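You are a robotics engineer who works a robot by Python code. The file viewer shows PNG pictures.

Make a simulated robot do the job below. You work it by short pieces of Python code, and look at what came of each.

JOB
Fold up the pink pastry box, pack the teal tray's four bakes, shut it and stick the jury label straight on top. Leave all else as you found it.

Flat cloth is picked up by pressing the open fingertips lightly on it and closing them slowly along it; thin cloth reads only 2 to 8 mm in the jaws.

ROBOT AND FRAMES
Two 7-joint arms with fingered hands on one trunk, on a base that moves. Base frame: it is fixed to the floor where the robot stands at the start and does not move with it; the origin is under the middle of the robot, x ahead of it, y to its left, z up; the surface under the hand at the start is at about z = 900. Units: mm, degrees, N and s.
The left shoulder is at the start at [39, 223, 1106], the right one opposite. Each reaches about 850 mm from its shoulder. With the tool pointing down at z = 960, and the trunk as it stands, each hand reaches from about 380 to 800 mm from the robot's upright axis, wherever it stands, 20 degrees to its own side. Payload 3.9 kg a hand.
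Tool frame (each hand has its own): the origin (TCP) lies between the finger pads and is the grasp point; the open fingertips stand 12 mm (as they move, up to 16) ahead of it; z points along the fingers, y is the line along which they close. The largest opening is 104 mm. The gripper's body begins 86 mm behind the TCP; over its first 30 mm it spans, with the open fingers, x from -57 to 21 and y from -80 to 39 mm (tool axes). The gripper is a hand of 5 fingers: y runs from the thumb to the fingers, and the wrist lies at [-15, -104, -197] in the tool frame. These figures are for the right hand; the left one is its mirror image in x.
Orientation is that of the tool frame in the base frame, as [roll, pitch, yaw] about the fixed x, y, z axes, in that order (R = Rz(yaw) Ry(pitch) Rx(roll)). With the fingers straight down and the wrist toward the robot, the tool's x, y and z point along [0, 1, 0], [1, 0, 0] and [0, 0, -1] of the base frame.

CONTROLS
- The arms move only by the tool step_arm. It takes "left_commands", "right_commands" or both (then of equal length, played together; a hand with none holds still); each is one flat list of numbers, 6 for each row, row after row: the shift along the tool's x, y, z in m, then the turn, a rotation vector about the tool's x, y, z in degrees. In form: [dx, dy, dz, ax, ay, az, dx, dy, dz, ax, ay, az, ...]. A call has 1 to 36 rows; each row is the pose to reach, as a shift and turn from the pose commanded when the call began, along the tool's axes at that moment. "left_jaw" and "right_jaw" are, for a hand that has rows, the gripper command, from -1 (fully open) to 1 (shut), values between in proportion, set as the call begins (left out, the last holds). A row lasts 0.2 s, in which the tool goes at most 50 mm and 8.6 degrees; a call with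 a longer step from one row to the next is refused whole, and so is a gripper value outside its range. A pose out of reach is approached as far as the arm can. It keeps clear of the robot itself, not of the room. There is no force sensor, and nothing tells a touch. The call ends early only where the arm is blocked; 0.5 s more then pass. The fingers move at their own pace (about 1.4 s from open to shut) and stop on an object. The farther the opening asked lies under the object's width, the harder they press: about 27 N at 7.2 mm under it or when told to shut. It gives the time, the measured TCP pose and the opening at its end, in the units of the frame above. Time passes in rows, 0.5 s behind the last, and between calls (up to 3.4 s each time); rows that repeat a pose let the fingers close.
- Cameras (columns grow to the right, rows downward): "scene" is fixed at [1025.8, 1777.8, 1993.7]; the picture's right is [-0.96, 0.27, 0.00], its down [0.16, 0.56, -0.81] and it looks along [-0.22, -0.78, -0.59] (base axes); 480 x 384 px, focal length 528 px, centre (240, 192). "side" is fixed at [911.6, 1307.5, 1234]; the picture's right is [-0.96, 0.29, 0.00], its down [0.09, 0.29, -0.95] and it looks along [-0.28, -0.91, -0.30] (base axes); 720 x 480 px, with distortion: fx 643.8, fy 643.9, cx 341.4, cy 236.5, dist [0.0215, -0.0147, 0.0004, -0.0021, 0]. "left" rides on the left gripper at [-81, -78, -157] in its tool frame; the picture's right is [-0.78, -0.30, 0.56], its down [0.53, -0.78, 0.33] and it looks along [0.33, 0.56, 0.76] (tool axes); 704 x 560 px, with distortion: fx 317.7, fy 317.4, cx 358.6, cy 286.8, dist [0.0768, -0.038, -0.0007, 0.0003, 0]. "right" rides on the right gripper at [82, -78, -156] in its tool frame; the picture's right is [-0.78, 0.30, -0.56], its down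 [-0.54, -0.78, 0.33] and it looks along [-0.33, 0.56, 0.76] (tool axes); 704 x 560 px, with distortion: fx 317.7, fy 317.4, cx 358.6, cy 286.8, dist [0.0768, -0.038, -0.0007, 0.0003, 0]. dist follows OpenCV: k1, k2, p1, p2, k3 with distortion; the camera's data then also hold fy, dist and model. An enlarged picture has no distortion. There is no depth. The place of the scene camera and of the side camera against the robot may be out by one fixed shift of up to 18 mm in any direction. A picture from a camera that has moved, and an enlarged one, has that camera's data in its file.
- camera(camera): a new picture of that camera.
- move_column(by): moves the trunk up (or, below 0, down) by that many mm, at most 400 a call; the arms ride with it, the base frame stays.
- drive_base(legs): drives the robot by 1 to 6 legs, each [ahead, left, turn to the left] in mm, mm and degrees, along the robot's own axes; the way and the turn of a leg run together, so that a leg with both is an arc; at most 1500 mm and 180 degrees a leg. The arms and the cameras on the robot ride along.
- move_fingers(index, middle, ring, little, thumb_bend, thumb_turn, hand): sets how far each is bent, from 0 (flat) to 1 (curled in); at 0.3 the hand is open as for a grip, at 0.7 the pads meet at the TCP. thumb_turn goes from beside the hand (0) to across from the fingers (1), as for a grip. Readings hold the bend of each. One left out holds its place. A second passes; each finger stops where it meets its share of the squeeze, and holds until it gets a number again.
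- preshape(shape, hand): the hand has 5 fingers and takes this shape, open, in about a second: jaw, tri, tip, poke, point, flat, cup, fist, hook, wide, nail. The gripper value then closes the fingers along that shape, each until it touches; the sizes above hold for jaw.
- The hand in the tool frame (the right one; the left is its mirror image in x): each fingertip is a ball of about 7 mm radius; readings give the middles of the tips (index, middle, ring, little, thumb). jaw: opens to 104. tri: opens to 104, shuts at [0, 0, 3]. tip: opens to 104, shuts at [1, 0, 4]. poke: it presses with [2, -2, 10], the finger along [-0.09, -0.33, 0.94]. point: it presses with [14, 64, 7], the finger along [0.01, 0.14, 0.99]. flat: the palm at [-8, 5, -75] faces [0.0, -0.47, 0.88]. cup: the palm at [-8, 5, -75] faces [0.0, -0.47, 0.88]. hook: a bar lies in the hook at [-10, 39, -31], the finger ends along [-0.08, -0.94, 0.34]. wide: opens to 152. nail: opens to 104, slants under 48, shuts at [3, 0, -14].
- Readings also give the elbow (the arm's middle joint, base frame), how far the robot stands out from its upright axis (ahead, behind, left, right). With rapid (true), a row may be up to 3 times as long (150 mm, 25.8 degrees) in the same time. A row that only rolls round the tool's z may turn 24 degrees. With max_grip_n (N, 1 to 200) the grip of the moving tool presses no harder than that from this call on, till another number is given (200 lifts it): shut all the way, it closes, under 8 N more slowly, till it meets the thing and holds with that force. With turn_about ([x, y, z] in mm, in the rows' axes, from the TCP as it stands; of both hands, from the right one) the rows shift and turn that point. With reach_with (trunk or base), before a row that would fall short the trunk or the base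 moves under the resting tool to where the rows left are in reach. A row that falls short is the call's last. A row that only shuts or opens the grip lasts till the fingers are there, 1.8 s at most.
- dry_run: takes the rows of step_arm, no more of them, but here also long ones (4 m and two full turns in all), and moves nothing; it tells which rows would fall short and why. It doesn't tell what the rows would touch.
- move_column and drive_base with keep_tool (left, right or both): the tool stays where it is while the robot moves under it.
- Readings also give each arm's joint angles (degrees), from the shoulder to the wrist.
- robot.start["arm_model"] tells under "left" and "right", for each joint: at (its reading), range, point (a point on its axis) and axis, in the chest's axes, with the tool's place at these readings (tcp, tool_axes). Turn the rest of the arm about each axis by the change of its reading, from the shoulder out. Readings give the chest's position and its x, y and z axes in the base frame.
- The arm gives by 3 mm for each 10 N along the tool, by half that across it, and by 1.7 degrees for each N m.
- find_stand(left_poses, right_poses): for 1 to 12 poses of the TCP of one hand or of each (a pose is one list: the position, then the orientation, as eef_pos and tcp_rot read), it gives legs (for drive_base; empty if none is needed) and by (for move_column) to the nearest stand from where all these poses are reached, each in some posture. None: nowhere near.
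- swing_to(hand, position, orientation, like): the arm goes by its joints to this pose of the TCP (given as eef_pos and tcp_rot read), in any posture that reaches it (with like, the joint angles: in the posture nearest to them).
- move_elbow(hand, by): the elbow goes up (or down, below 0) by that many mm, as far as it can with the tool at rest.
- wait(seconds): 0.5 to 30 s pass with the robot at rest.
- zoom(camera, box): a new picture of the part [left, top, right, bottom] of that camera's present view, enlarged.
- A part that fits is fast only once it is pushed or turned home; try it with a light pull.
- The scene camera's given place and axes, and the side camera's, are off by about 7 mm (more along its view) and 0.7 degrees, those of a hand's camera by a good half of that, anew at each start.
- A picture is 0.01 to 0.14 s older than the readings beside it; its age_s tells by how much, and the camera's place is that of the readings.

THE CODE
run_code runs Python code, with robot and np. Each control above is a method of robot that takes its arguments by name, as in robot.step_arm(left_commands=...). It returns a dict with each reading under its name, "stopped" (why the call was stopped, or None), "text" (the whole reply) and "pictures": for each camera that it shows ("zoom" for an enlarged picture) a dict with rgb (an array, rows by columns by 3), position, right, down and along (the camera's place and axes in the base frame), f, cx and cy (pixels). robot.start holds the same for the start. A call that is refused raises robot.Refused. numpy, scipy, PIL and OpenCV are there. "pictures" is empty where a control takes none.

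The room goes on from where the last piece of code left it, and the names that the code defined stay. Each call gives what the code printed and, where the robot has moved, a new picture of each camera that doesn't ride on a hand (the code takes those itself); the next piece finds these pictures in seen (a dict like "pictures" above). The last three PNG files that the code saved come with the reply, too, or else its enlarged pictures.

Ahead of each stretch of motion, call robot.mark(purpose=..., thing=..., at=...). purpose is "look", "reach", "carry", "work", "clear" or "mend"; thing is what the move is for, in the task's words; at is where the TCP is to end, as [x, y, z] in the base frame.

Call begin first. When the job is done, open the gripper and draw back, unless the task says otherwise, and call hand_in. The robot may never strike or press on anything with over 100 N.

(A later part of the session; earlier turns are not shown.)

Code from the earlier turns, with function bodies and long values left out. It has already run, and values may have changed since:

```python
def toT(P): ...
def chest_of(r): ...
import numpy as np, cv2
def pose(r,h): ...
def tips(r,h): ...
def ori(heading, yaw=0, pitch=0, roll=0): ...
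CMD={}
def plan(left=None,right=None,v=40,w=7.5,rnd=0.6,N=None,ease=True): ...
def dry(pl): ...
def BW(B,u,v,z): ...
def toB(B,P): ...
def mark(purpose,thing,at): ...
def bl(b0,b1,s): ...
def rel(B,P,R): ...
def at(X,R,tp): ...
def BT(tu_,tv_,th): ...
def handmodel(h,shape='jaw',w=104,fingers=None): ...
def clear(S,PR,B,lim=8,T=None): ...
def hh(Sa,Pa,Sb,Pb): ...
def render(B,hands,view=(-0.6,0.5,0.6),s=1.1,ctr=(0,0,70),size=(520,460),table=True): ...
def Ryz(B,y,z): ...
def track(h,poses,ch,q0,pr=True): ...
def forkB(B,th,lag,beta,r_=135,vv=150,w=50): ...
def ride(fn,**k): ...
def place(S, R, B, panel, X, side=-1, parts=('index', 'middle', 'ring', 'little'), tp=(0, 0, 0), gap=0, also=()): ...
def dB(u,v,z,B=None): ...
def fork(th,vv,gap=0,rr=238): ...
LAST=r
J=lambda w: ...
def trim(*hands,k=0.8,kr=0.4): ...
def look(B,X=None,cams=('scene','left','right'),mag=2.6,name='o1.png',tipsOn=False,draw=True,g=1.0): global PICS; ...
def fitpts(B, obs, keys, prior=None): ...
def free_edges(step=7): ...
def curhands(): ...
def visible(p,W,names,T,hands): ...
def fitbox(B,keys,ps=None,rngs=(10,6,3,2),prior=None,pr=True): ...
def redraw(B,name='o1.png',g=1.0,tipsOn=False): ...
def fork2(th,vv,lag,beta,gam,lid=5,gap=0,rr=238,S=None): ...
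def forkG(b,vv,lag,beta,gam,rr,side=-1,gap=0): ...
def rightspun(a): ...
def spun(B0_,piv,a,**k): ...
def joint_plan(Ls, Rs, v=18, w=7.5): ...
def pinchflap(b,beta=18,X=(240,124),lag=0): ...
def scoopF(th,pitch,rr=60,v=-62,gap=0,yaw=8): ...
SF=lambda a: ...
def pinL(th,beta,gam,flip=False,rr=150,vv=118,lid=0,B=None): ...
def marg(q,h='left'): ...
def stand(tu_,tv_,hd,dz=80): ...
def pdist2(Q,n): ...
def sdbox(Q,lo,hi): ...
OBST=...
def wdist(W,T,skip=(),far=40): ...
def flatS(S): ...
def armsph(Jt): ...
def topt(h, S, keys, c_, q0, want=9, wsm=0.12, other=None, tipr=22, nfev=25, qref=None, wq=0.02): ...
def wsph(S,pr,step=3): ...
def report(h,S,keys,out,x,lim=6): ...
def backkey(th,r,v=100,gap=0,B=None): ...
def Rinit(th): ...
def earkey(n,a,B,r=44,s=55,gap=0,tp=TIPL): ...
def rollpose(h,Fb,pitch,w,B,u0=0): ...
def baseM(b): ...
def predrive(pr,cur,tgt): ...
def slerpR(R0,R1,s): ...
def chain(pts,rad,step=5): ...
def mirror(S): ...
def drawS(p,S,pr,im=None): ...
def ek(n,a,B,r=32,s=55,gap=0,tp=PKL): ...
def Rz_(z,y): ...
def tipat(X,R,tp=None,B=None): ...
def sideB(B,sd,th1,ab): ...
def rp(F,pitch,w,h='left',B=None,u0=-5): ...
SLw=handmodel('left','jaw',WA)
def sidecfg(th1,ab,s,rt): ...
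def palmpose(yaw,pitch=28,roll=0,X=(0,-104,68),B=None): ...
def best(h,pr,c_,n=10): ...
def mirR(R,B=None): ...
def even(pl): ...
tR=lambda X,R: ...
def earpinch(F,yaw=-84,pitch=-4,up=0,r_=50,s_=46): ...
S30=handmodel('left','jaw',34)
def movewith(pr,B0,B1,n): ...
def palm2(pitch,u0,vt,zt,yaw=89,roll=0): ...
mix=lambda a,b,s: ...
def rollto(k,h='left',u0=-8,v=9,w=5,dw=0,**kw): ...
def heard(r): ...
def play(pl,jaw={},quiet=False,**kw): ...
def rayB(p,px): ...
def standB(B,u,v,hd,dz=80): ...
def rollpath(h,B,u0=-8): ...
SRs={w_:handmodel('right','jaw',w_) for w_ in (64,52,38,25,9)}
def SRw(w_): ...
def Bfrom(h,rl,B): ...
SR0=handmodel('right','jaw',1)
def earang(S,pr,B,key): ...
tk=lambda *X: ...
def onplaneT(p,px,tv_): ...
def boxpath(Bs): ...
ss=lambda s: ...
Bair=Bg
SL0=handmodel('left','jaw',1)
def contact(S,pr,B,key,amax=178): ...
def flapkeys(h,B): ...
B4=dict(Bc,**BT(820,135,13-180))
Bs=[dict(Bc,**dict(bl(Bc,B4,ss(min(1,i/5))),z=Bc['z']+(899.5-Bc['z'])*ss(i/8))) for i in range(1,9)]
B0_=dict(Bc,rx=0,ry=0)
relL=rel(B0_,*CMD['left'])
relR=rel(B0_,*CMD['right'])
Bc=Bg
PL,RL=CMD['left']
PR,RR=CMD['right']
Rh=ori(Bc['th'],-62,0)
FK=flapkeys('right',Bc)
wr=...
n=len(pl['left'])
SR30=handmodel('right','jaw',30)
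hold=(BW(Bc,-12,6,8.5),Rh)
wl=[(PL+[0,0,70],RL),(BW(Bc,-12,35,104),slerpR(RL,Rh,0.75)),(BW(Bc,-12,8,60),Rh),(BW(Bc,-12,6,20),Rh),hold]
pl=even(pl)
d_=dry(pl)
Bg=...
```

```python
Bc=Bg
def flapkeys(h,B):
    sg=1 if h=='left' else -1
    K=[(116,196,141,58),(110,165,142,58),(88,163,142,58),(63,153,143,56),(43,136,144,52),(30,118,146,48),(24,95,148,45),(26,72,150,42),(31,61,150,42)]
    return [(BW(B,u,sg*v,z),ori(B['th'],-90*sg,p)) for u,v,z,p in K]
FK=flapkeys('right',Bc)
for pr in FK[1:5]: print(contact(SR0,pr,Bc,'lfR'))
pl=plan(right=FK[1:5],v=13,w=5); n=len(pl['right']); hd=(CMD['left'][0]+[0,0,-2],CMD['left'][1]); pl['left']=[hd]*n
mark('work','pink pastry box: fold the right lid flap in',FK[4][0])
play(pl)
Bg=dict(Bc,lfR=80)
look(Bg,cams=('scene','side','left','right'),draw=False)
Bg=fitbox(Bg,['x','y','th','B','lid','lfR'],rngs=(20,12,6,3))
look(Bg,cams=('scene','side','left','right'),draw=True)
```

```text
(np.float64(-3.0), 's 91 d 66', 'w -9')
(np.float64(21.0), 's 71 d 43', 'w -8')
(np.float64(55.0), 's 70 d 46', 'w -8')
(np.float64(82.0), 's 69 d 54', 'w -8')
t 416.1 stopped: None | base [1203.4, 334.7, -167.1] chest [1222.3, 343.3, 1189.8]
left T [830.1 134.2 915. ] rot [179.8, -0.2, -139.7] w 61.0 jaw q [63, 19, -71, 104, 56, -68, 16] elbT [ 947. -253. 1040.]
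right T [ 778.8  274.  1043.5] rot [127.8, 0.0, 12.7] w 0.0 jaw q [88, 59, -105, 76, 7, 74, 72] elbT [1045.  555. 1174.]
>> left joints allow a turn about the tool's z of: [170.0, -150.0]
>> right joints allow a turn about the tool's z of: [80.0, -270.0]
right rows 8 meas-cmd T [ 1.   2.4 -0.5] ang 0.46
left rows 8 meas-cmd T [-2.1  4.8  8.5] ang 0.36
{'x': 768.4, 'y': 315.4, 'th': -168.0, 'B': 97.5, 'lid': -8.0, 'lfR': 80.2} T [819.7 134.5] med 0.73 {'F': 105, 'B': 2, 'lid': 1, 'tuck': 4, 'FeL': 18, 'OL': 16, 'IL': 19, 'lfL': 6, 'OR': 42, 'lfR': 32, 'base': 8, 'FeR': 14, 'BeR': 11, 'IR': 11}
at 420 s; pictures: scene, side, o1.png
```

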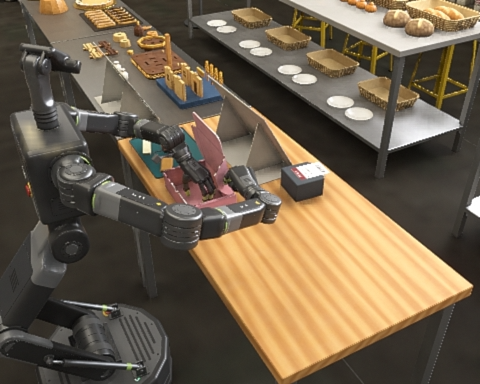

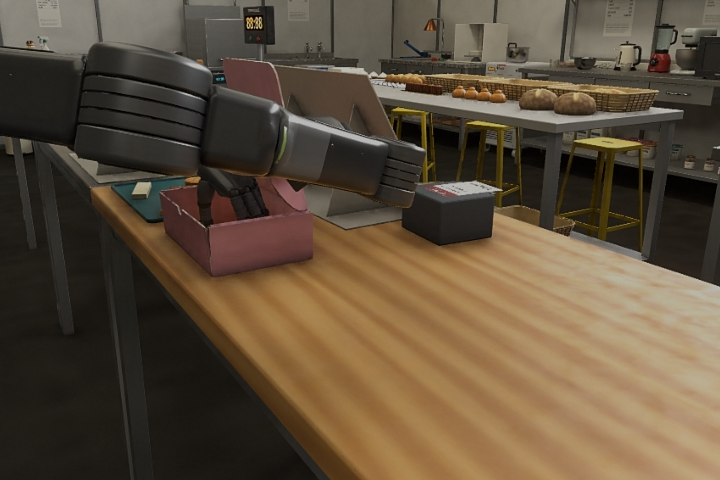

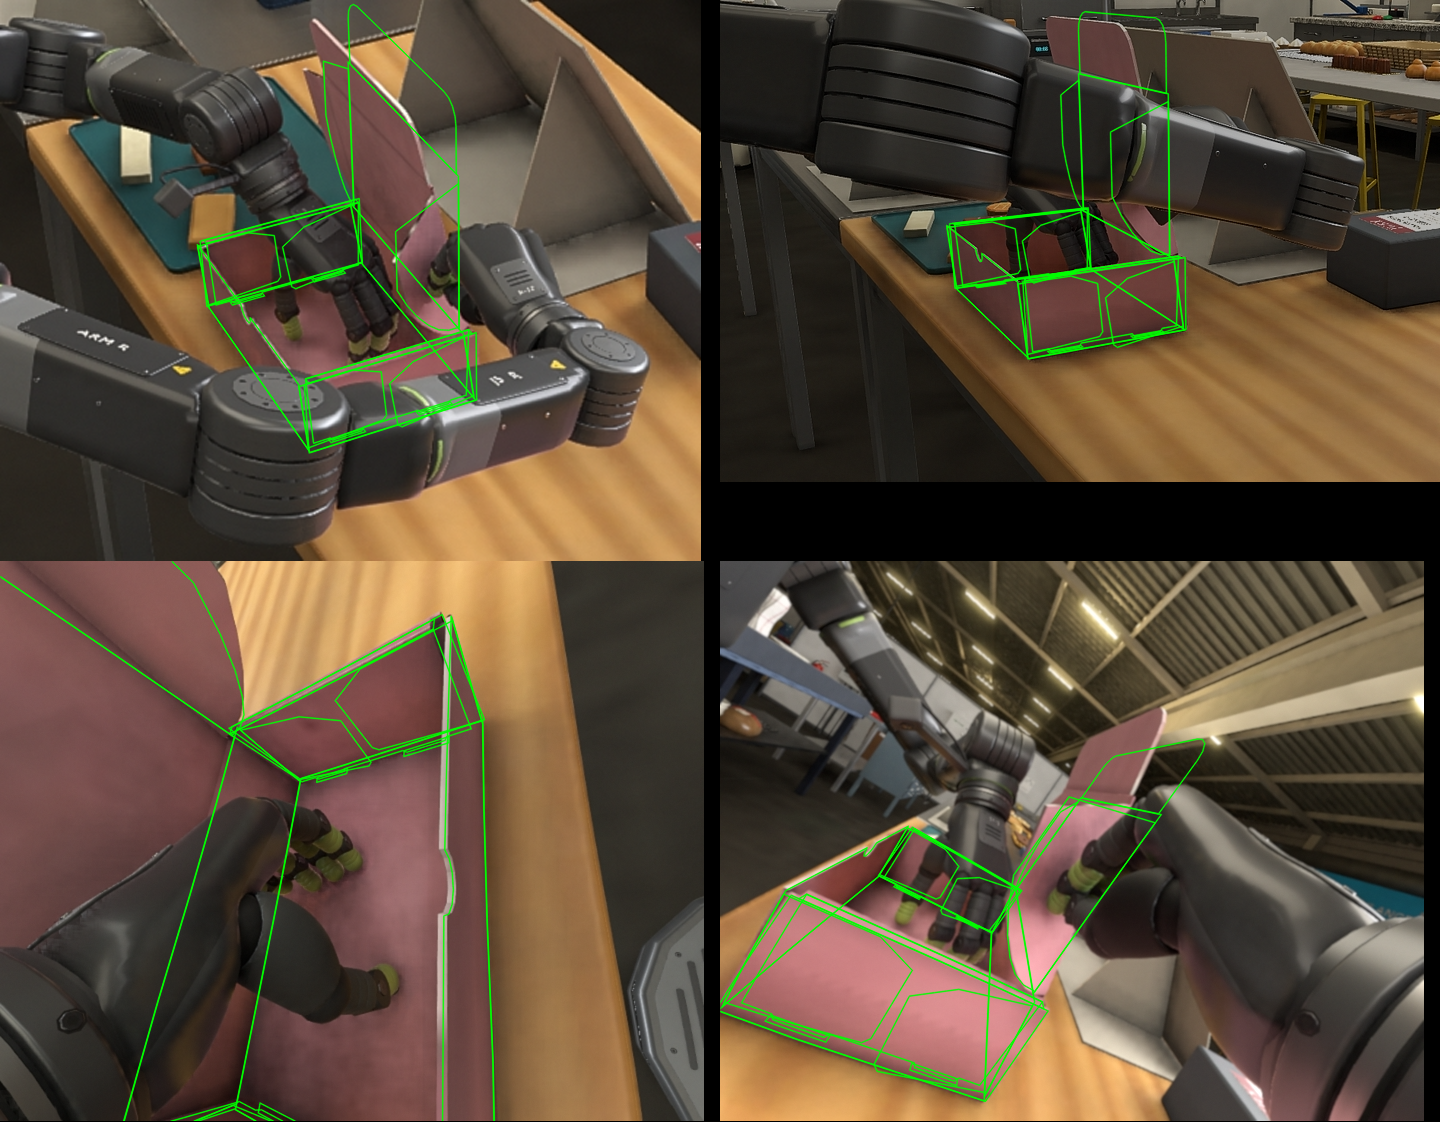

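```python
Bg=dict(Bc,B=91,lid=11,lfR=60)
look(Bg,cams=('scene','side','left','right'),draw=False)
Bg=fitbox(Bg,['B','lid','lfR'],rngs=(20,12,6,3),prior={'B':2})
look(Bg,cams=('scene','side','left','right'),draw=True)
print(contact(SR0,pose(LAST,'right'),Bg,'lfR'),clear(SR0,pose(LAST,'right'),Bg,12))
print({k:v_ for k,v_ in clear(SLw,pose(LAST,'left'),Bg,40).items() if 'lid' in k or 'lf' in k or 'tuck' in k})
```

```text
{'B': 91.1, 'lid': 10.9, 'lfR': 63.9} T [819.1 135.1] med 0.64 {'F': 105, 'B': 4, 'lid': 4, 'tuck': 95, 'FeL': 17, 'OL': 16, 'IL': 22, 'lfL': 32, 'BeR': 4, 'OR': 42, 'lfR': 63, 'base': 9, 'FeR': 15, 'IR': 12}
(np.float64(70.0), 's 79 d 31', 'w -8') {'ring/lid': 10.9, 'index/lfR': -3.7, 'middle/lfR': 6.1, 'ring/lfR': 10.8, 'thumb/lfR': 7.2}
{'ring/lid': 36.3, 'little/lid': 28.4, 'palm/lid': 24.8}
at 426 s; pictures: o1.png
```

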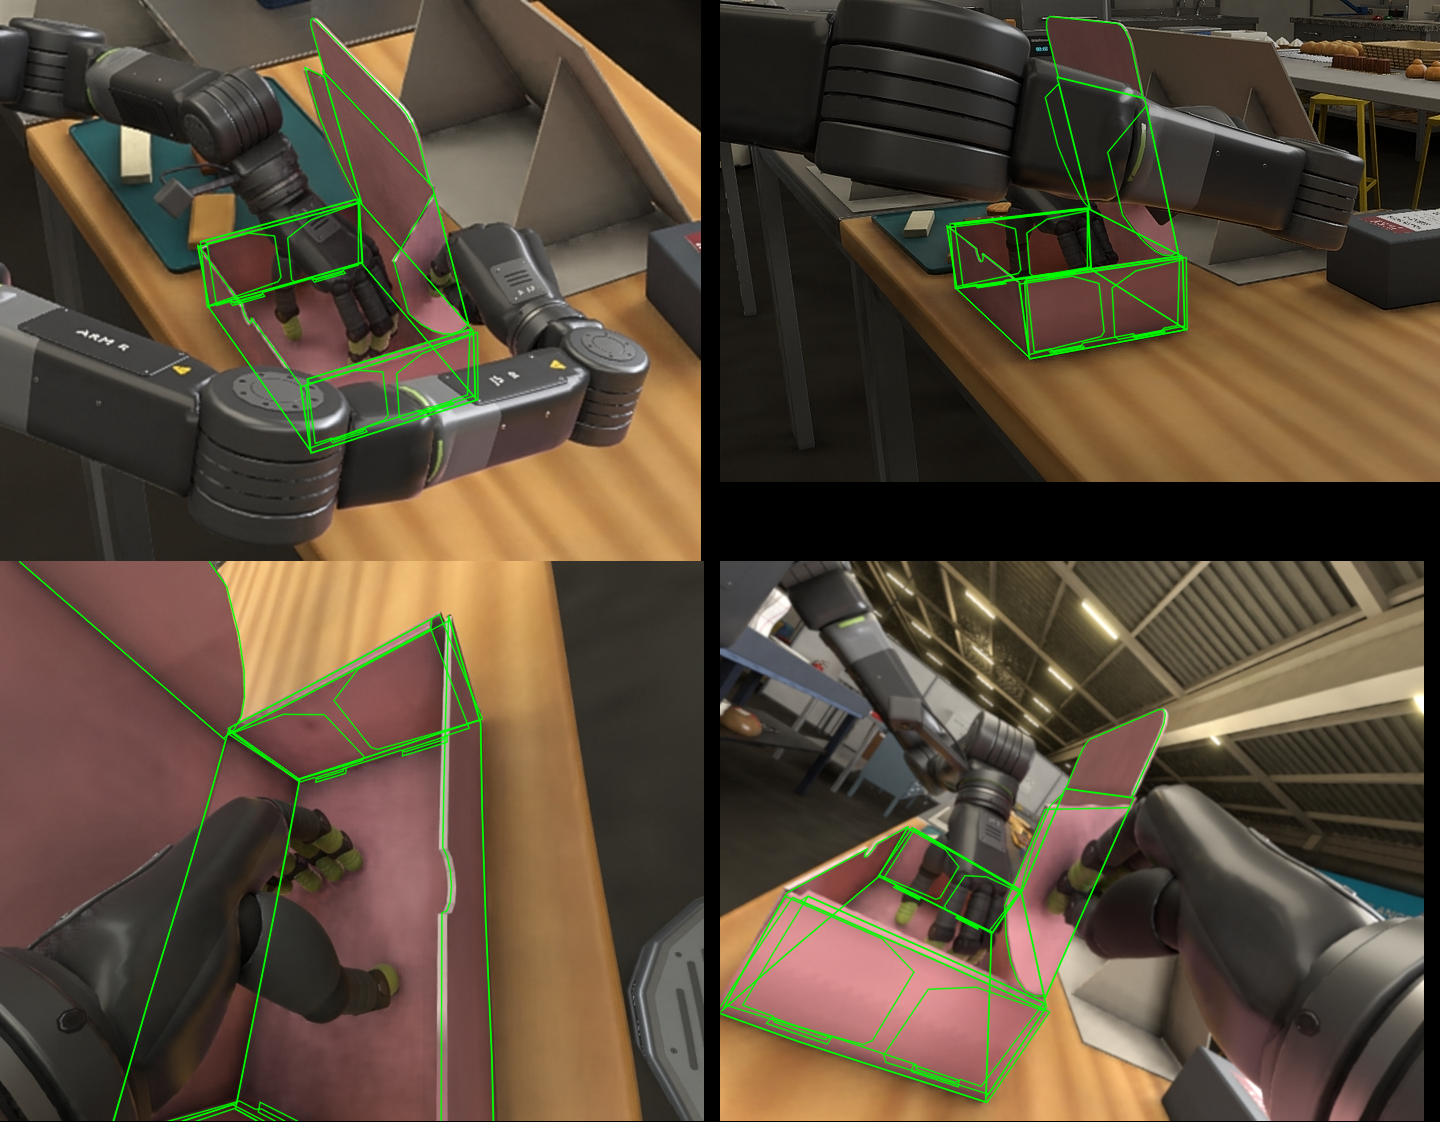

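```python
Bc=Bg; IXR=(6,7,4); IXL=(-6,7,4)
print(toB(Bc,tips(LAST,'right')[0]))
def fk2(h,B,K):
    sg=1 if h=='left' else -1
    return [at(BW(B,u,sg*v,z),ori(B['th'],-y*sg,p),IXL if h=='left' else IXR) for u,v,z,y,p in K]
K2=[(37,120,143,72,50),(44,103,143,54,48),(54,82,143,42,46),(70,66,143,36,46)]
ws=fk2('right',Bc,K2)
for pr,(Bw,ld_) in zip(ws,((91,7),(89,4),(86,3),(85,1))):
    b=dict(Bc,B=Bw,lid=ld_); ct=contact(SR0,pr,b,'lfR'); print(ct,{k:v_ for k,v_ in clear(SR0,pr,dict(b,lfR=ct[0]),9).items()},round(hh(SLw,pose(LAST,'left'),SR0,pr)[0]))
pl=plan(right=ws,v=12,w=6); d_=dry(pl)
```

```text
[  35.4 -135.2  141.4]
(np.float64(92.0), 's 73 d 31', 'w -8') {'index/lfR': -0.1, 'middle/lfR': 6.9} 89
(np.float64(121.0), 's 70 d 33', 'w -8') {'ring/lid': 3.1, 'index/lfR': -0.0, 'middle/lfR': 2.8, 'ring/lfR': 3.1} 76
(np.float64(179.0), 's 68 d 5', 'w -8') {'ring/lid': -0.5, 'little/lid': 4.2, 'ring/lfR': -0.6, 'little/lfR': 4.2} 65
(np.float64(179.0), 's 74 d 18', 'w -1') {'middle/lid': 3.1, 'ring/lid': -8.6, 'little/lid': -7.4, 'middle/lfR': 2.5, 'ring/lfR': -8.3, 'little/lfR': -7.3} 62
DRY every row is in reach
right fingertips at the last pose, as now bent (base frame): [[690.0, 370.0, 1038.0], [675.0, 380.0, 1040.0], [665.0, 391.0, 1043.0], [658.0, 406.0, 1053.0], [684.0, 375.0, 1042.0]]
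at 428 s; pictures: scene, side
```

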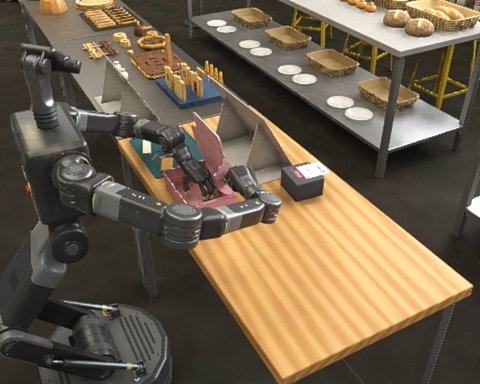

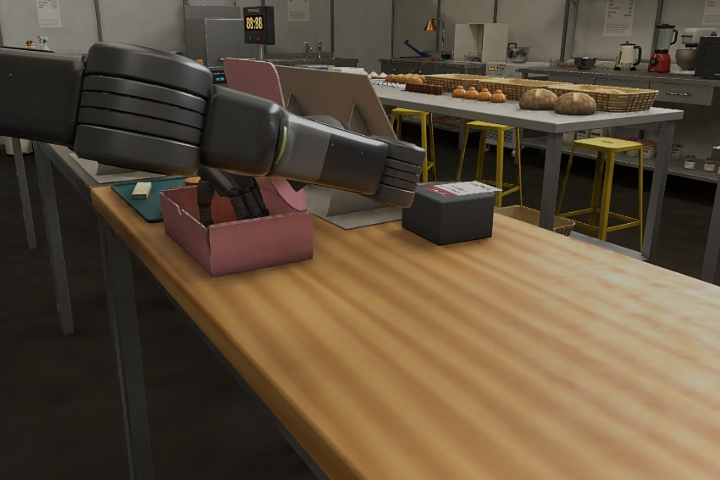

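```python
K2=[(36,120,143,70,50),(40,101,143,50,48),(43,74,143,36,46)]
ws=fk2('right',Bc,K2)
for pr,(Bw,ld_) in zip(ws,((91,7),(89,4),(86,3))):
    b=dict(Bc,B=Bw,lid=ld_); ct=contact(SR0,pr,b,'lfR'); print(ct,{k:v_ for k,v_ in clear(SR0,pr,dict(b,lfR=ct[0]),9).items()},hh(SLw,pose(LAST,'left'),SR0,pr))
pl=plan(right=ws,v=12,w=6); d_=dry(pl)
if 'every row' in d_['text']:
    mark('work','pink pastry box: crease the right lid flap',ws[-1][0])
    play(pl)
    Bg=dict(Bc,B=86,lid=2,lfR=148)
    look(Bg,cams=('scene','side','left','right'),draw=False)
    Bg=fitbox(Bg,['x','y','th','B','lid'],rngs=(25,12,6,3),prior={'B':2})
    Bg=fitbox(Bg,['B','lid','lfR'],rngs=(12,6,3),prior={'B':2})
    look(Bg,cams=('scene','side','left','right'),draw=True)
    print(contact(SR0,pose(LAST,'right'),Bg,'lfR'))
```

```text
(np.float64(92.0), 's 73 d 32', 'w -8') {'index/lfR': -0.1, 'middle/lfR': 7.5} (88.5, 'middle', 'index')
(np.float64(120.0), 's 70 d 37', 'w -8') {'ring/lid': 6.1, 'index/lfR': -0.3, 'middle/lfR': 4.0, 'ring/lfR': 5.6} (73.5, 'middle', 'index')
(np.float64(141.0), 's 67 d 56', 'w -8') {'index/lfR': -0.2, 'middle/lfR': 2.2, 'ring/lfR': 1.6} (54.6, 'middle', 'index')
DRY every row is in reach
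right fingertips at the last pose, as now bent (base frame): [[715.0, 384.0, 1038.0], [700.0, 394.0, 1040.0], [689.0, 405.0, 1043.0], [683.0, 420.0, 1053.0], [709.0, 389.0, 1042.0]]
t 433.1 stopped: None | base [1203.4, 334.7, -167.1] chest [1222.5, 344.5, 1188.6]
left T [830.2 134.7 914.6] rot [179.9, -0.4, -139.7] w 61.1 jaw q [64, 19, -71, 104, 56, -69, 16] elbT [ 945. -254. 1044.]
right T [ 784.5  220.9 1040.2] rot [134.0, -0.1, -41.4] w 0.0 jaw q [21, 62, -27, 130, 34, -24, 32] elbT [1159.  565. 1039.]
>> right joints allow a turn about the tool's z of: [100.0, -10.0]
right rows 11 meas-cmd T [ 4.6  1.9 -0.5] ang 0.33
{'x': 768.5, 'y': 315.7, 'th': -167.6, 'B': 89.1, 'lid': -3.0} T [819.8 134.8] med 0.41 {'F': 30, 'B': 4, 'lid': 6, 'tuck': 103, 'FeL': 1, 'OL': 1, 'IL': 6, 'lfL': 45, 'FeR': 9, 'BeR': 10, 'OR': 34, 'lfR': 23, 'IR': 19, 'base': 5}
{'B': 89.3, 'lid': -3.3, 'lfR': 135.3} T [819.8 134.8] med 0.4 {'F': 30, 'B': 4, 'lid': 7, 'tuck': 103, 'FeL': 1, 'OL': 1, 'IL': 5, 'lfL': 45, 'FeR': 9, 'BeR': 10, 'OR': 34, 'lfR': 33, 'IR': 19, 'base': 6}
(np.float64(137.0), 's 64 d 57', 'w -8')
at 433 s; pictures: scene, side, o1.png
```

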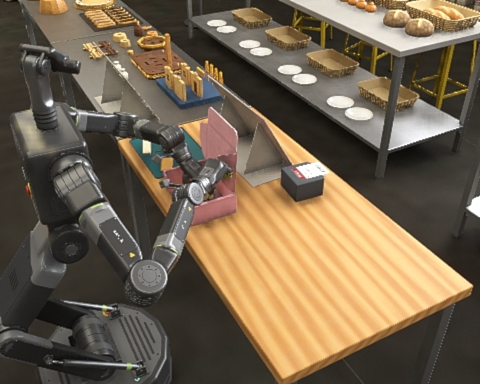

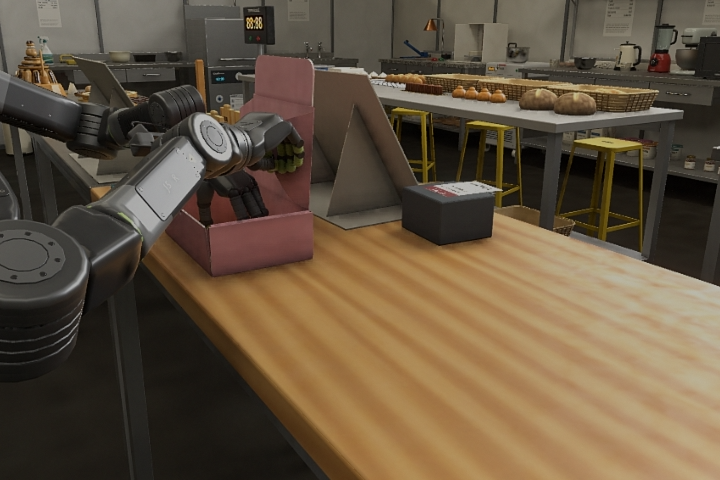

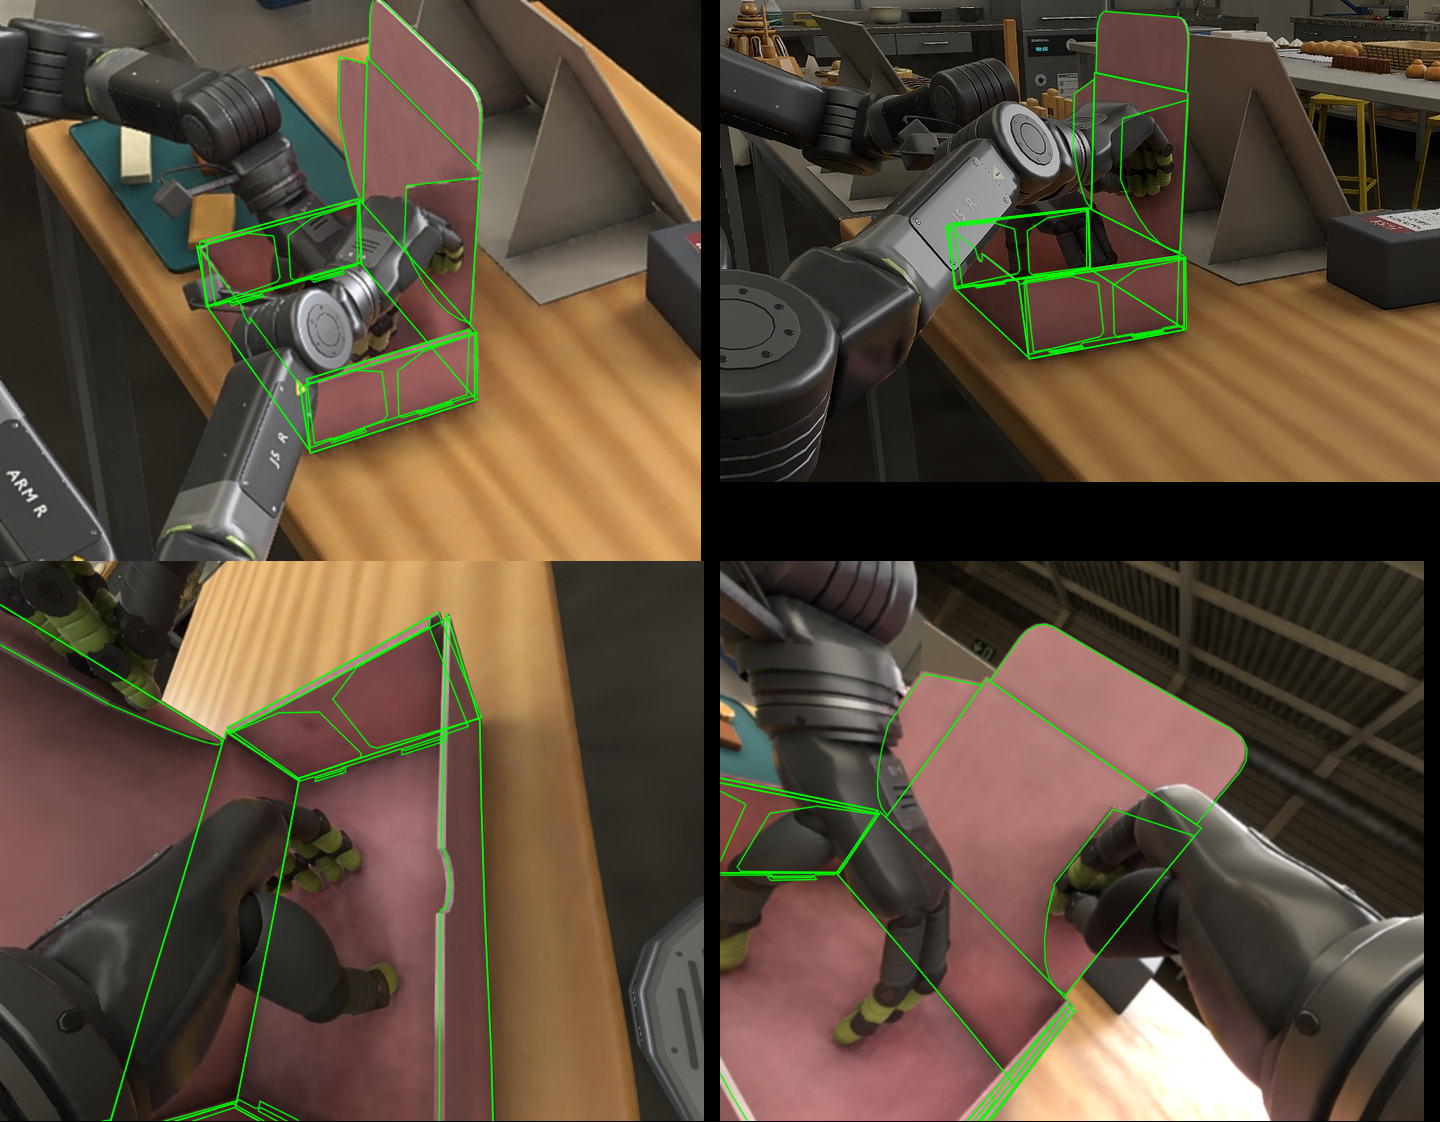

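```python
Bc=Bg
K2=[(52,58,145,34,46),(63,48,146,32,46)]
ws=fk2('right',Bc,K2)
for pr,(Bw,ld_) in zip(ws,((87,-3),(85,-3))):
    b=dict(Bc,B=Bw,lid=ld_); ct=contact(SR0,pr,b,'lfR'); print(ct,{k:v_ for k,v_ in clear(SR0,pr,dict(b,lfR=ct[0]),9).items()},hh(SLw,pose(LAST,'left'),SR0,pr))
pl=plan(right=ws,v=10,w=6); d_=dry(pl)
if 'every row' in d_['text']:
    play(pl)
    Bg=dict(Bc,B=85,lid=-4,lfR=160)
    look(Bg,cams=('scene','side','left','right'),draw=False)
    Bg=fitbox(Bg,['x','y','th','B','lid'],rngs=(20,12,6,3),prior={'B':2})
    Bg=fitbox(Bg,['B','lid','lfR'],rngs=(12,6,3),prior={'B':2})
    look(Bg,cams=('scene','side','left','right'),draw=True)
    print(contact(SR0,pose(LAST,'right'),Bg,'lfR'))
```

```text
(np.float64(160.0), 's 68 d 31', 'w -8') {'index/lfR': 8.0, 'middle/lfR': 6.5, 'ring/lfR': -0.1, 'little/lfR': 5.5} (46.7, 'middle', 'thumb')
(np.float64(172.0), 's 70 d 37', 'w -8') {'ring/lid': 5.1, 'little/lid': 5.6, 'ring/lfR': 0.0, 'little/lfR': 3.0} (47.4, 'middle', 'thumb')
DRY every row is in reach
right fingertips at the last pose, as now bent (base frame): [[703.0, 353.0, 1041.0], [688.0, 365.0, 1042.0], [679.0, 377.0, 1045.0], [673.0, 392.0, 1056.0], [696.0, 359.0, 1047.0]]
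t 434.5 stopped: None | base [1203.4, 334.7, -167.1] chest [1222.5, 344.0, 1188.6]
left T [830.1 134.8 914.6] rot [179.9, -0.4, -139.7] w 61.1 jaw q [64, 19, -71, 104, 56, -69, 16] elbT [ 947. -253. 1042.]
right T [ 762.4  193.8 1044.1] rot [134.2, -0.3, -45.1] w 0.0 jaw q [26, 51, -28, 130, 27, -36, 33] elbT [1128.  530.  998.]
>> right joints allow a turn about the tool's z of: [100.0, -20.0]
right rows 5 meas-cmd T [1.6 1.1 0.4] ang 0.64
{'x': 768.2, 'y': 315.5, 'th': -167.8, 'B': 85.1, 'lid': -4.8} T [819.5 134.6] med 0.56 {'B': 4, 'lid': 6, 'tuck': 101, 'OL': 3, 'lfL': 41, 'FeR': 8, 'BeR': 9, 'OR': 32, 'lfR': 38, 'F': 27, 'BeL': 2, 'IL': 6, 'IR': 22, 'base': 5}
{'B': 84.8, 'lid': -4.3, 'lfR': 158.4} T [819.5 134.6] med 0.53 {'B': 4, 'lid': 6, 'tuck': 101, 'OL': 3, 'lfL': 41, 'FeR': 9, 'BeR': 11, 'OR': 32, 'lfR': 37, 'F': 27, 'BeL': 2, 'IL': 6, 'IR': 22, 'base': 5}
(np.float64(166.0), 's 69 d 38', 'w -8')
at 435 s; pictures: scene, side, o1.png
```

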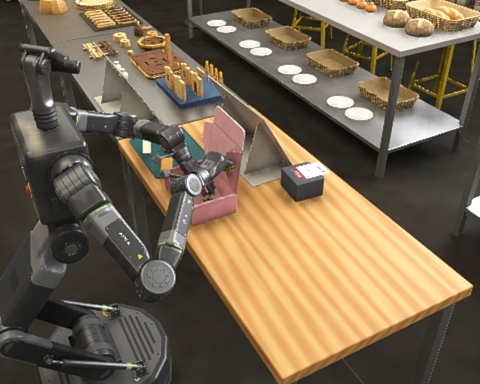

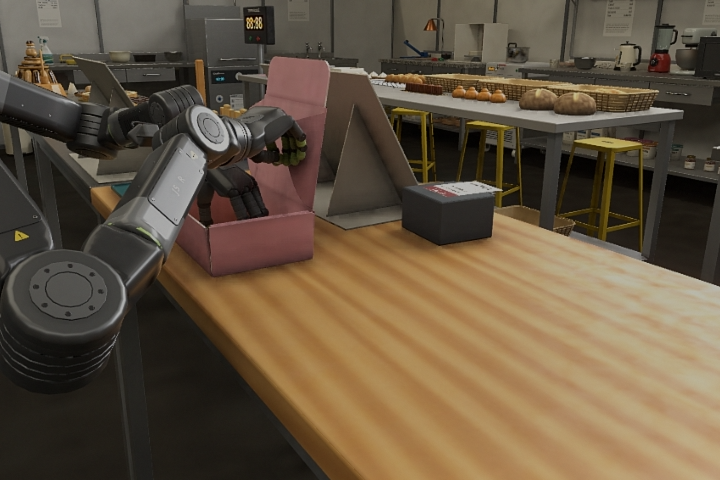

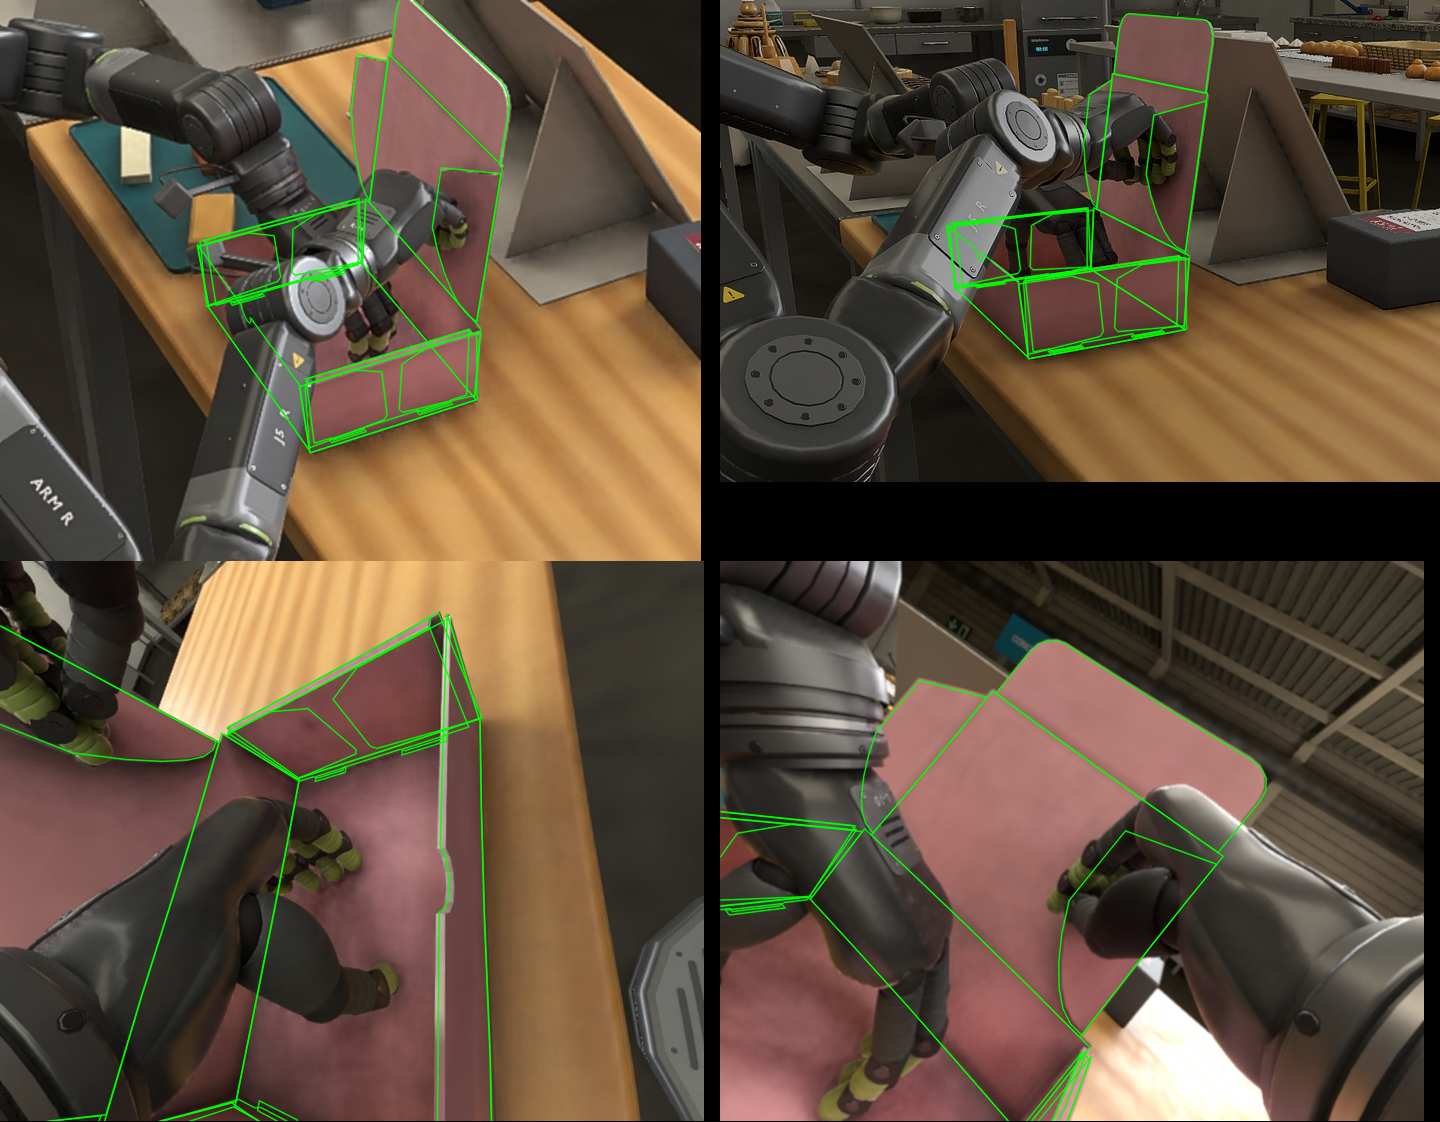

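```python
Bc=Bg
ws=fk2('right',Bc,[(74,45,146,32,46),(46,70,144,35,46),(34,104,143,42,44),(28,136,143,48,40),(-4,142,140,52,32)])
pl=plan(right=ws,v=14,w=6,rnd=0.2); d_=dry(pl)
if 'every row' in d_['text']:
    play(pl)
    Bg=dict(Bc,B=85,lid=-1,lfR=85)
    look(Bg,cams=('scene','side','left','right'),draw=False)
    Bg=fitbox(Bg,['x','y','th','B','lid','lfR'],rngs=(15,10,6,3),prior={'B':2})
    look(Bg,cams=('scene','side','left','right'),draw=True)
    print(contact(SR0,pose(LAST,'right'),Bg,'lfR'))
```

```text
DRY every row is in reach
right fingertips at the last pose, as now bent (base frame): [[745.0, 462.0, 1037.0], [728.0, 467.0, 1038.0], [715.0, 475.0, 1041.0], [703.0, 485.0, 1052.0], [738.0, 464.0, 1042.0]]
t 438.7 stopped: None | base [1203.4, 334.7, -167.1] chest [1224.3, 344.8, 1190.3]
left T [830.1 134.8 914.6] rot [179.9, -0.4, -139.7] w 61.1 jaw q [63, 19, -71, 104, 56, -68, 16] elbT [ 947. -251. 1043.]
right T [ 825.7  286.4 1037.5] rot [148.0, -0.1, -25.2] w 0.0 jaw q [42, 84, -46, 122, 122, -25, -41] elbT [1190.  608. 1164.]
>> right joints allow a turn about the tool's z of: [0.0, -180.0]
right rows 13 meas-cmd T [-0.3 -0.2 -2.2] ang 0.64
{'x': 768.2, 'y': 314.3, 'th': -167.9, 'B': 86.0, 'lid': -3.4, 'lfR': 80.2} T [819.2 133.4] med 0.52 {'F': 90, 'B': 2, 'lid': 4, 'tuck': 99, 'FeL': 17, 'BeL': 5, 'OL': 11, 'IL': 15, 'lfL': 46, 'BeR': 9, 'OR': 47, 'lfR': 29, 'FeR': 7, 'IR': 20, 'base': 7}
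None
at 439 s; pictures: scene, side, o1.png
```

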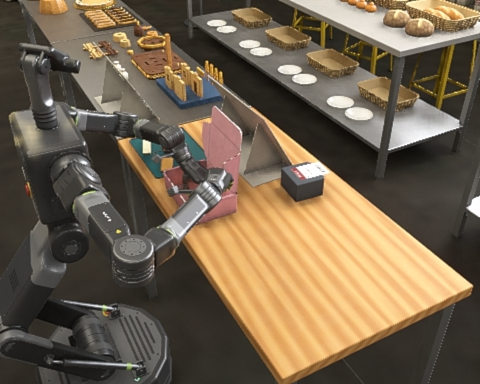

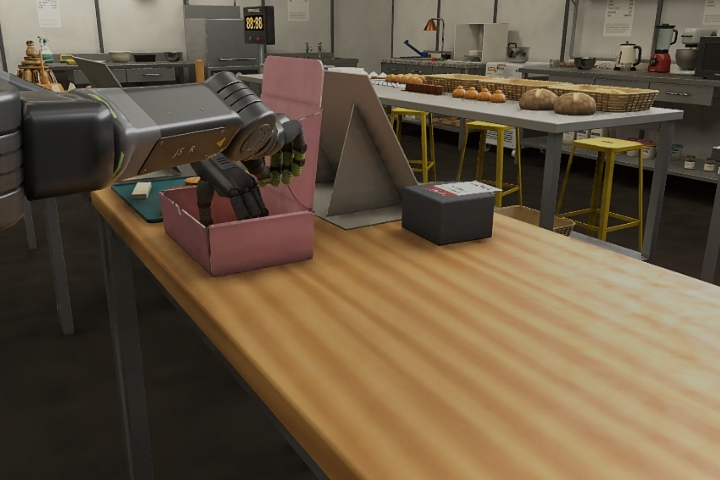

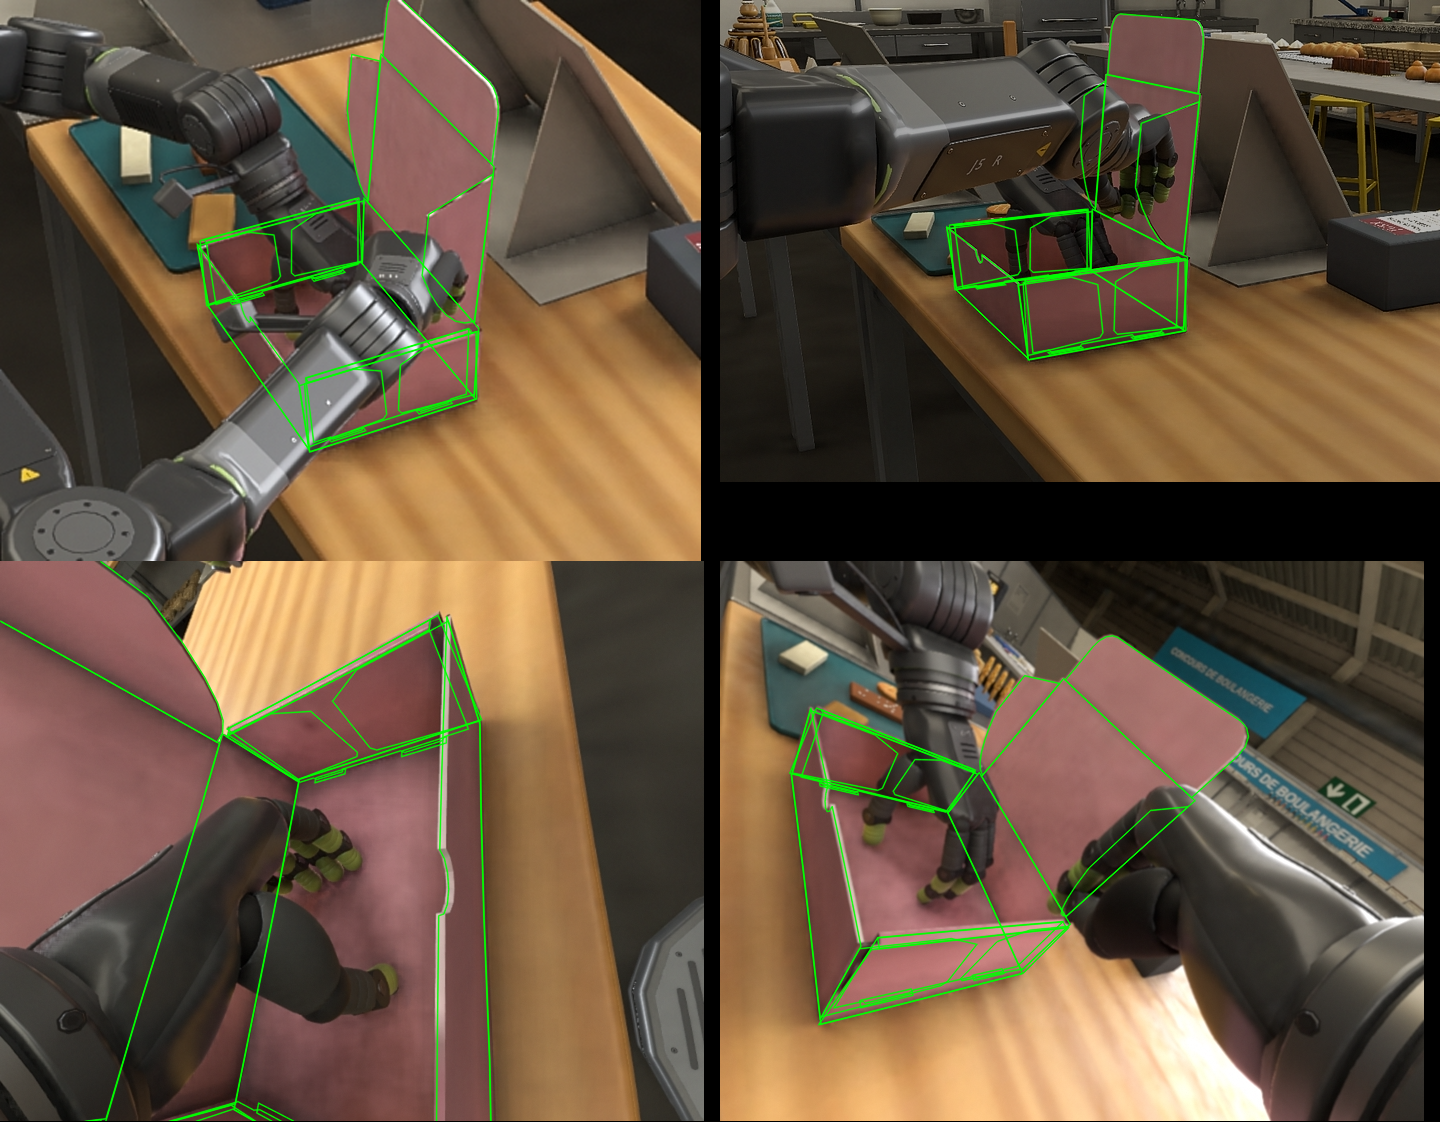

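```python
Bc=Bg
PL,RL=CMD['left']; PR,RR=CMD['right']
Rhr=ori(Bc['th'],62,0); holdR=(BW(Bc,-12,-6,6.5),Rhr)
wl=[(PL+dB(0,10,70),RL),(BW(Bc,-8,85,122),ori(Bc['th'],-75,10)),(BW(Bc,4,175,128),ori(Bc['th'],-90,27)),(BW(Bc,54,215,136),ori(Bc['th'],-90,48)),(BW(Bc,104,212,140),ori(Bc['th'],-90,56)),(BW(Bc,120,196,141),ori(Bc['th'],-90,58)),(BW(Bc,119,168,141),ori(Bc['th'],-90,58))]
wr=[(BW(Bc,-42,-135,130),ori(Bc['th'],55,22)),(BW(Bc,-40,-70,112),ori(Bc['th'],60,8)),(BW(Bc,-16,-16,90),Rhr),(BW(Bc,-12,-7,50),Rhr),(BW(Bc,-12,-6,20),Rhr),holdR]
pl=plan(left=wl,v=26,rnd=0.4); pr_=plan(right=wr,v=22,rnd=0.4)['right']; pl['right']=[CMD['right']]*max(0,len(pl['left'])-len(pr_))+list(pr_); pl=even(pl); n=len(pl['left']); print(n,len(pr_))
for i in range(n):
    Sl=SLw if i<6 else (S30 if i<9 else SL0)
    a_,b_=clear(Sl,pl['left'][i],Bc,9),clear(SRs[64],pl['right'][i],Bc,9); print(i,a_,b_,round(hh(Sl,pl['left'][i],SRs[64],pl['right'][i])[0]))
d_=dry(pl)
def armclear(h,poses,q0,c_=None):
    c_=c_ or chest_of(LAST); out=[]
    for q,e,Jt in track(h,poses,c_,q0,pr=False):
        F=armsph(Jt); Tt=np.array([toT(x) for x in F[:,:3]]); ds=[]
        for lo,hi in OBST[3:]:
            ds.append(round(float((np.linalg.norm(np.maximum(0,np.maximum(np.array(lo)-Tt,Tt-np.array(hi))),axis=1)-F[:,3]).min())))
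        out.append(ds)
    return out
print(armclear('left',pl['left'][::2],np.array(LAST['left_joint angles'])))
```

```text
18 14
0 {'index/base': -2.7, 'middle/base': -1.6, 'ring/base': -1.2, 'thumb/base': -1.6, 'index/table': 0.3, 'middle/table': 1.4, 'ring/table': 1.8, 'thumb/table': 1.4} {'index/lfR': 8.9, 'middle/lfR': 1.2} 96
1 {} {'index/lfR': 8.9, 'middle/lfR': 1.2} 89
2 {} {'index/lfR': 8.9, 'middle/lfR': 1.2} 87
3 {} {'index/lfR': 8.9, 'middle/lfR': 1.2} 93
4 {} {'middle/lfR': 2.8, 'ring/lfR': 7.3} 107
5 {} {'ring/lfR': 5.7} 120
6 {} {} 142
7 {} {} 150
8 {} {} 155
9 {} {} 171
10 {} {} 174
11 {} {} 171
12 {} {} 168
13 {} {} 170
14 {} {} 177
15 {} {} 178
16 {'index/lfL': 7.5} {'index/base': -4.2, 'middle/base': -3.1, 'ring/base': -2.7, 'thumb/base': -3.1, 'index/table': -1.2, 'middle/table': -0.1, 'ring/table': 0.3, 'thumb/table': -0.1} 167
17 {'index/lfL': 5.7} {'index/base': -6.5, 'middle/base': -7.6, 'ring/base': -8.0, 'little/base': 7.0, 'thumb/base': -8.6, 'index/table': -8.1, 'middle/table': -7.0, 'ring/table': -6.6, 'thumb/table': -7.0} 162
DRY every row is in reach
left fingertips at the last pose, as now bent (base frame): [[686.0, 151.0, 1072.0], [671.0, 147.0, 1073.0], [654.0, 141.0, 1075.0], [643.0, 130.0, 1084.0], [689.0, 109.0, 1008.0]]
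right fingertips at the last pose, as now bent (base frame): [[787.0, 322.0, 903.0], [769.0, 323.0, 902.0], [754.0, 328.0, 906.0], [739.0, 329.0, 918.0], [778.0, 319.0, 907.0]]
[[189, 346, 124], [189, 368, 120], [181, 397, 83], [166, 430, 52], [138, 459, 55], [106, 486, 42], [76, 502, 37], [35, 487, 57], [2, 447, 89]]
at 439 s; pictures: scene, side
```

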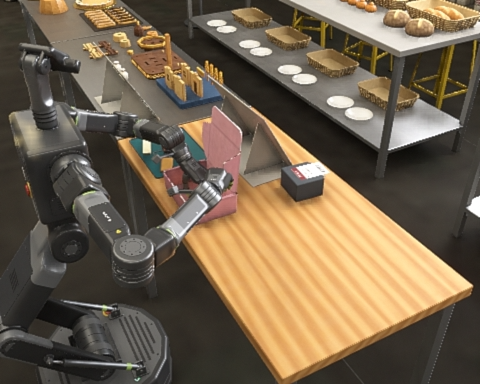

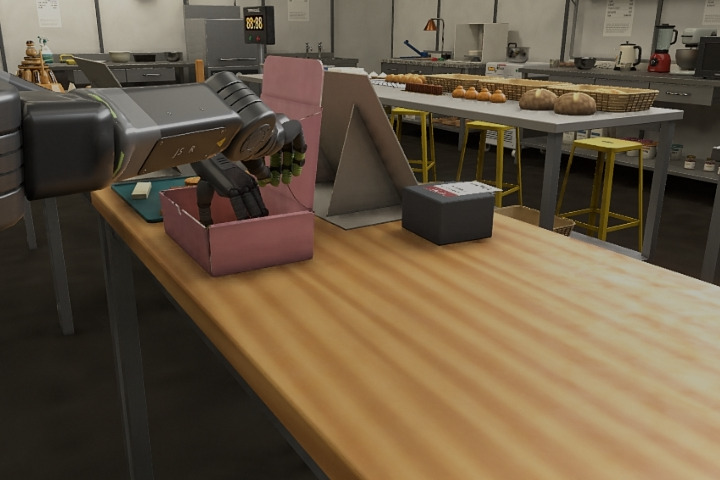

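```python
wr[-1]=(BW(Bc,-12,-6,7),Rhr)
pr_=plan(right=wr,v=16.5,rnd=0.4)['right']; pl=plan(left=wl,v=26,rnd=0.4); pl['right']=list(pr_); pl=even(pl); n=len(pl['left']); print(n,len(pr_))
print([round(hh(SLw if i<6 else SL0,pl['left'][i],SRs[64],pl['right'][i])[0]) for i in range(n)],[clear(SRs[64],pl['right'][i],Bc,6) for i in range(5,14)])
d_=dry(pl)
if 'every row' in d_['text']:
    mark('reach','pink pastry box: left lid flap',wl[-1][0])
    play({h:pl[h][:6] for h in pl},quiet=True)
    play({h:pl[h][6:] for h in pl},jaw={'left':1,'right':J(64)})
    look(Bc,cams=('scene','side','left','right'),draw=False)
    Bg=fitbox(Bc,['x','y','th','B','lid','lfR'],rngs=(10,6,3,2),prior={'B':2})
    look(Bg,cams=('scene','side','left','right'),draw=True)
    print(toB(Bg,tips(LAST,'left')[0]),contact(SL0,pose(LAST,'left'),Bg,'lfL'))
```

```text
18 18
[92, 76, 69, 71, 75, 77, 100, 110, 123, 137, 144, 148, 162, 169, 179, 179, 167, 162] [{}, {}, {}, {}, {}, {}, {}, {}, {}]
DRY every row is in reach
left fingertips at the last pose, as now bent (base frame): [[686.0, 151.0, 1072.0], [671.0, 147.0, 1073.0], [654.0, 141.0, 1075.0], [643.0, 130.0, 1084.0], [689.0, 109.0, 1008.0]]
right fingertips at the last pose, as now bent (base frame): [[787.0, 322.0, 904.0], [769.0, 323.0, 903.0], [754.0, 328.0, 907.0], [739.0, 329.0, 919.0], [778.0, 319.0, 908.0]]
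left rows 6 meas-cmd T [ 0.7  0.8 -0.8] ang 0.58
right rows 6 meas-cmd T [-0.7 -0.1 -1.5] ang 0.33
t 444.7 stopped: None | base [1203.4, 334.7, -167.1] chest [1222.3, 341.5, 1189.5]
left T [ 697.6  -32.6 1041.7] rot [122.1, -0.2, -168.1] w 0.0 jaw q [55, 25, -31, 57, 134, -80, -81] elbT [ 977. -297. 1019.]
right T [829.5 136.2 915.3] rot [179.7, -0.3, -15.3] w 62.5 jaw q [60, 44, -66, 115, 69, -62, 2] elbT [1013.  500. 1070.]
>> left joints allow a turn about the tool's z of: [40.0, -70.0]
>> right joints allow a turn about the tool's z of: [150.0, -180.0]
left rows 12 meas-cmd T [-0.1  0.2  0.7] ang 0.31
right rows 12 meas-cmd T [-1.8 -3.   8.3] ang 0.72
{'x': 768.1, 'y': 316.2, 'th': -167.5, 'B': 85.5, 'lid': -2.6, 'lfR': 81.5} T [819.5 135.3] med 0.47 {'F': 51, 'B': 4, 'lid': 9, 'tuck': 105, 'OL': 17, 'IL': 14, 'lfL': 59, 'BeR': 14, 'OR': 41, 'lfR': 75, 'FeR': 3, 'FeL': 1, 'BeL': 7, 'IR': 19}
[113.1 164.  143.7] (np.float64(-8.0), 's 89 d 68', 'w -8')
at 445 s; pictures: scene, side, o1.png
```

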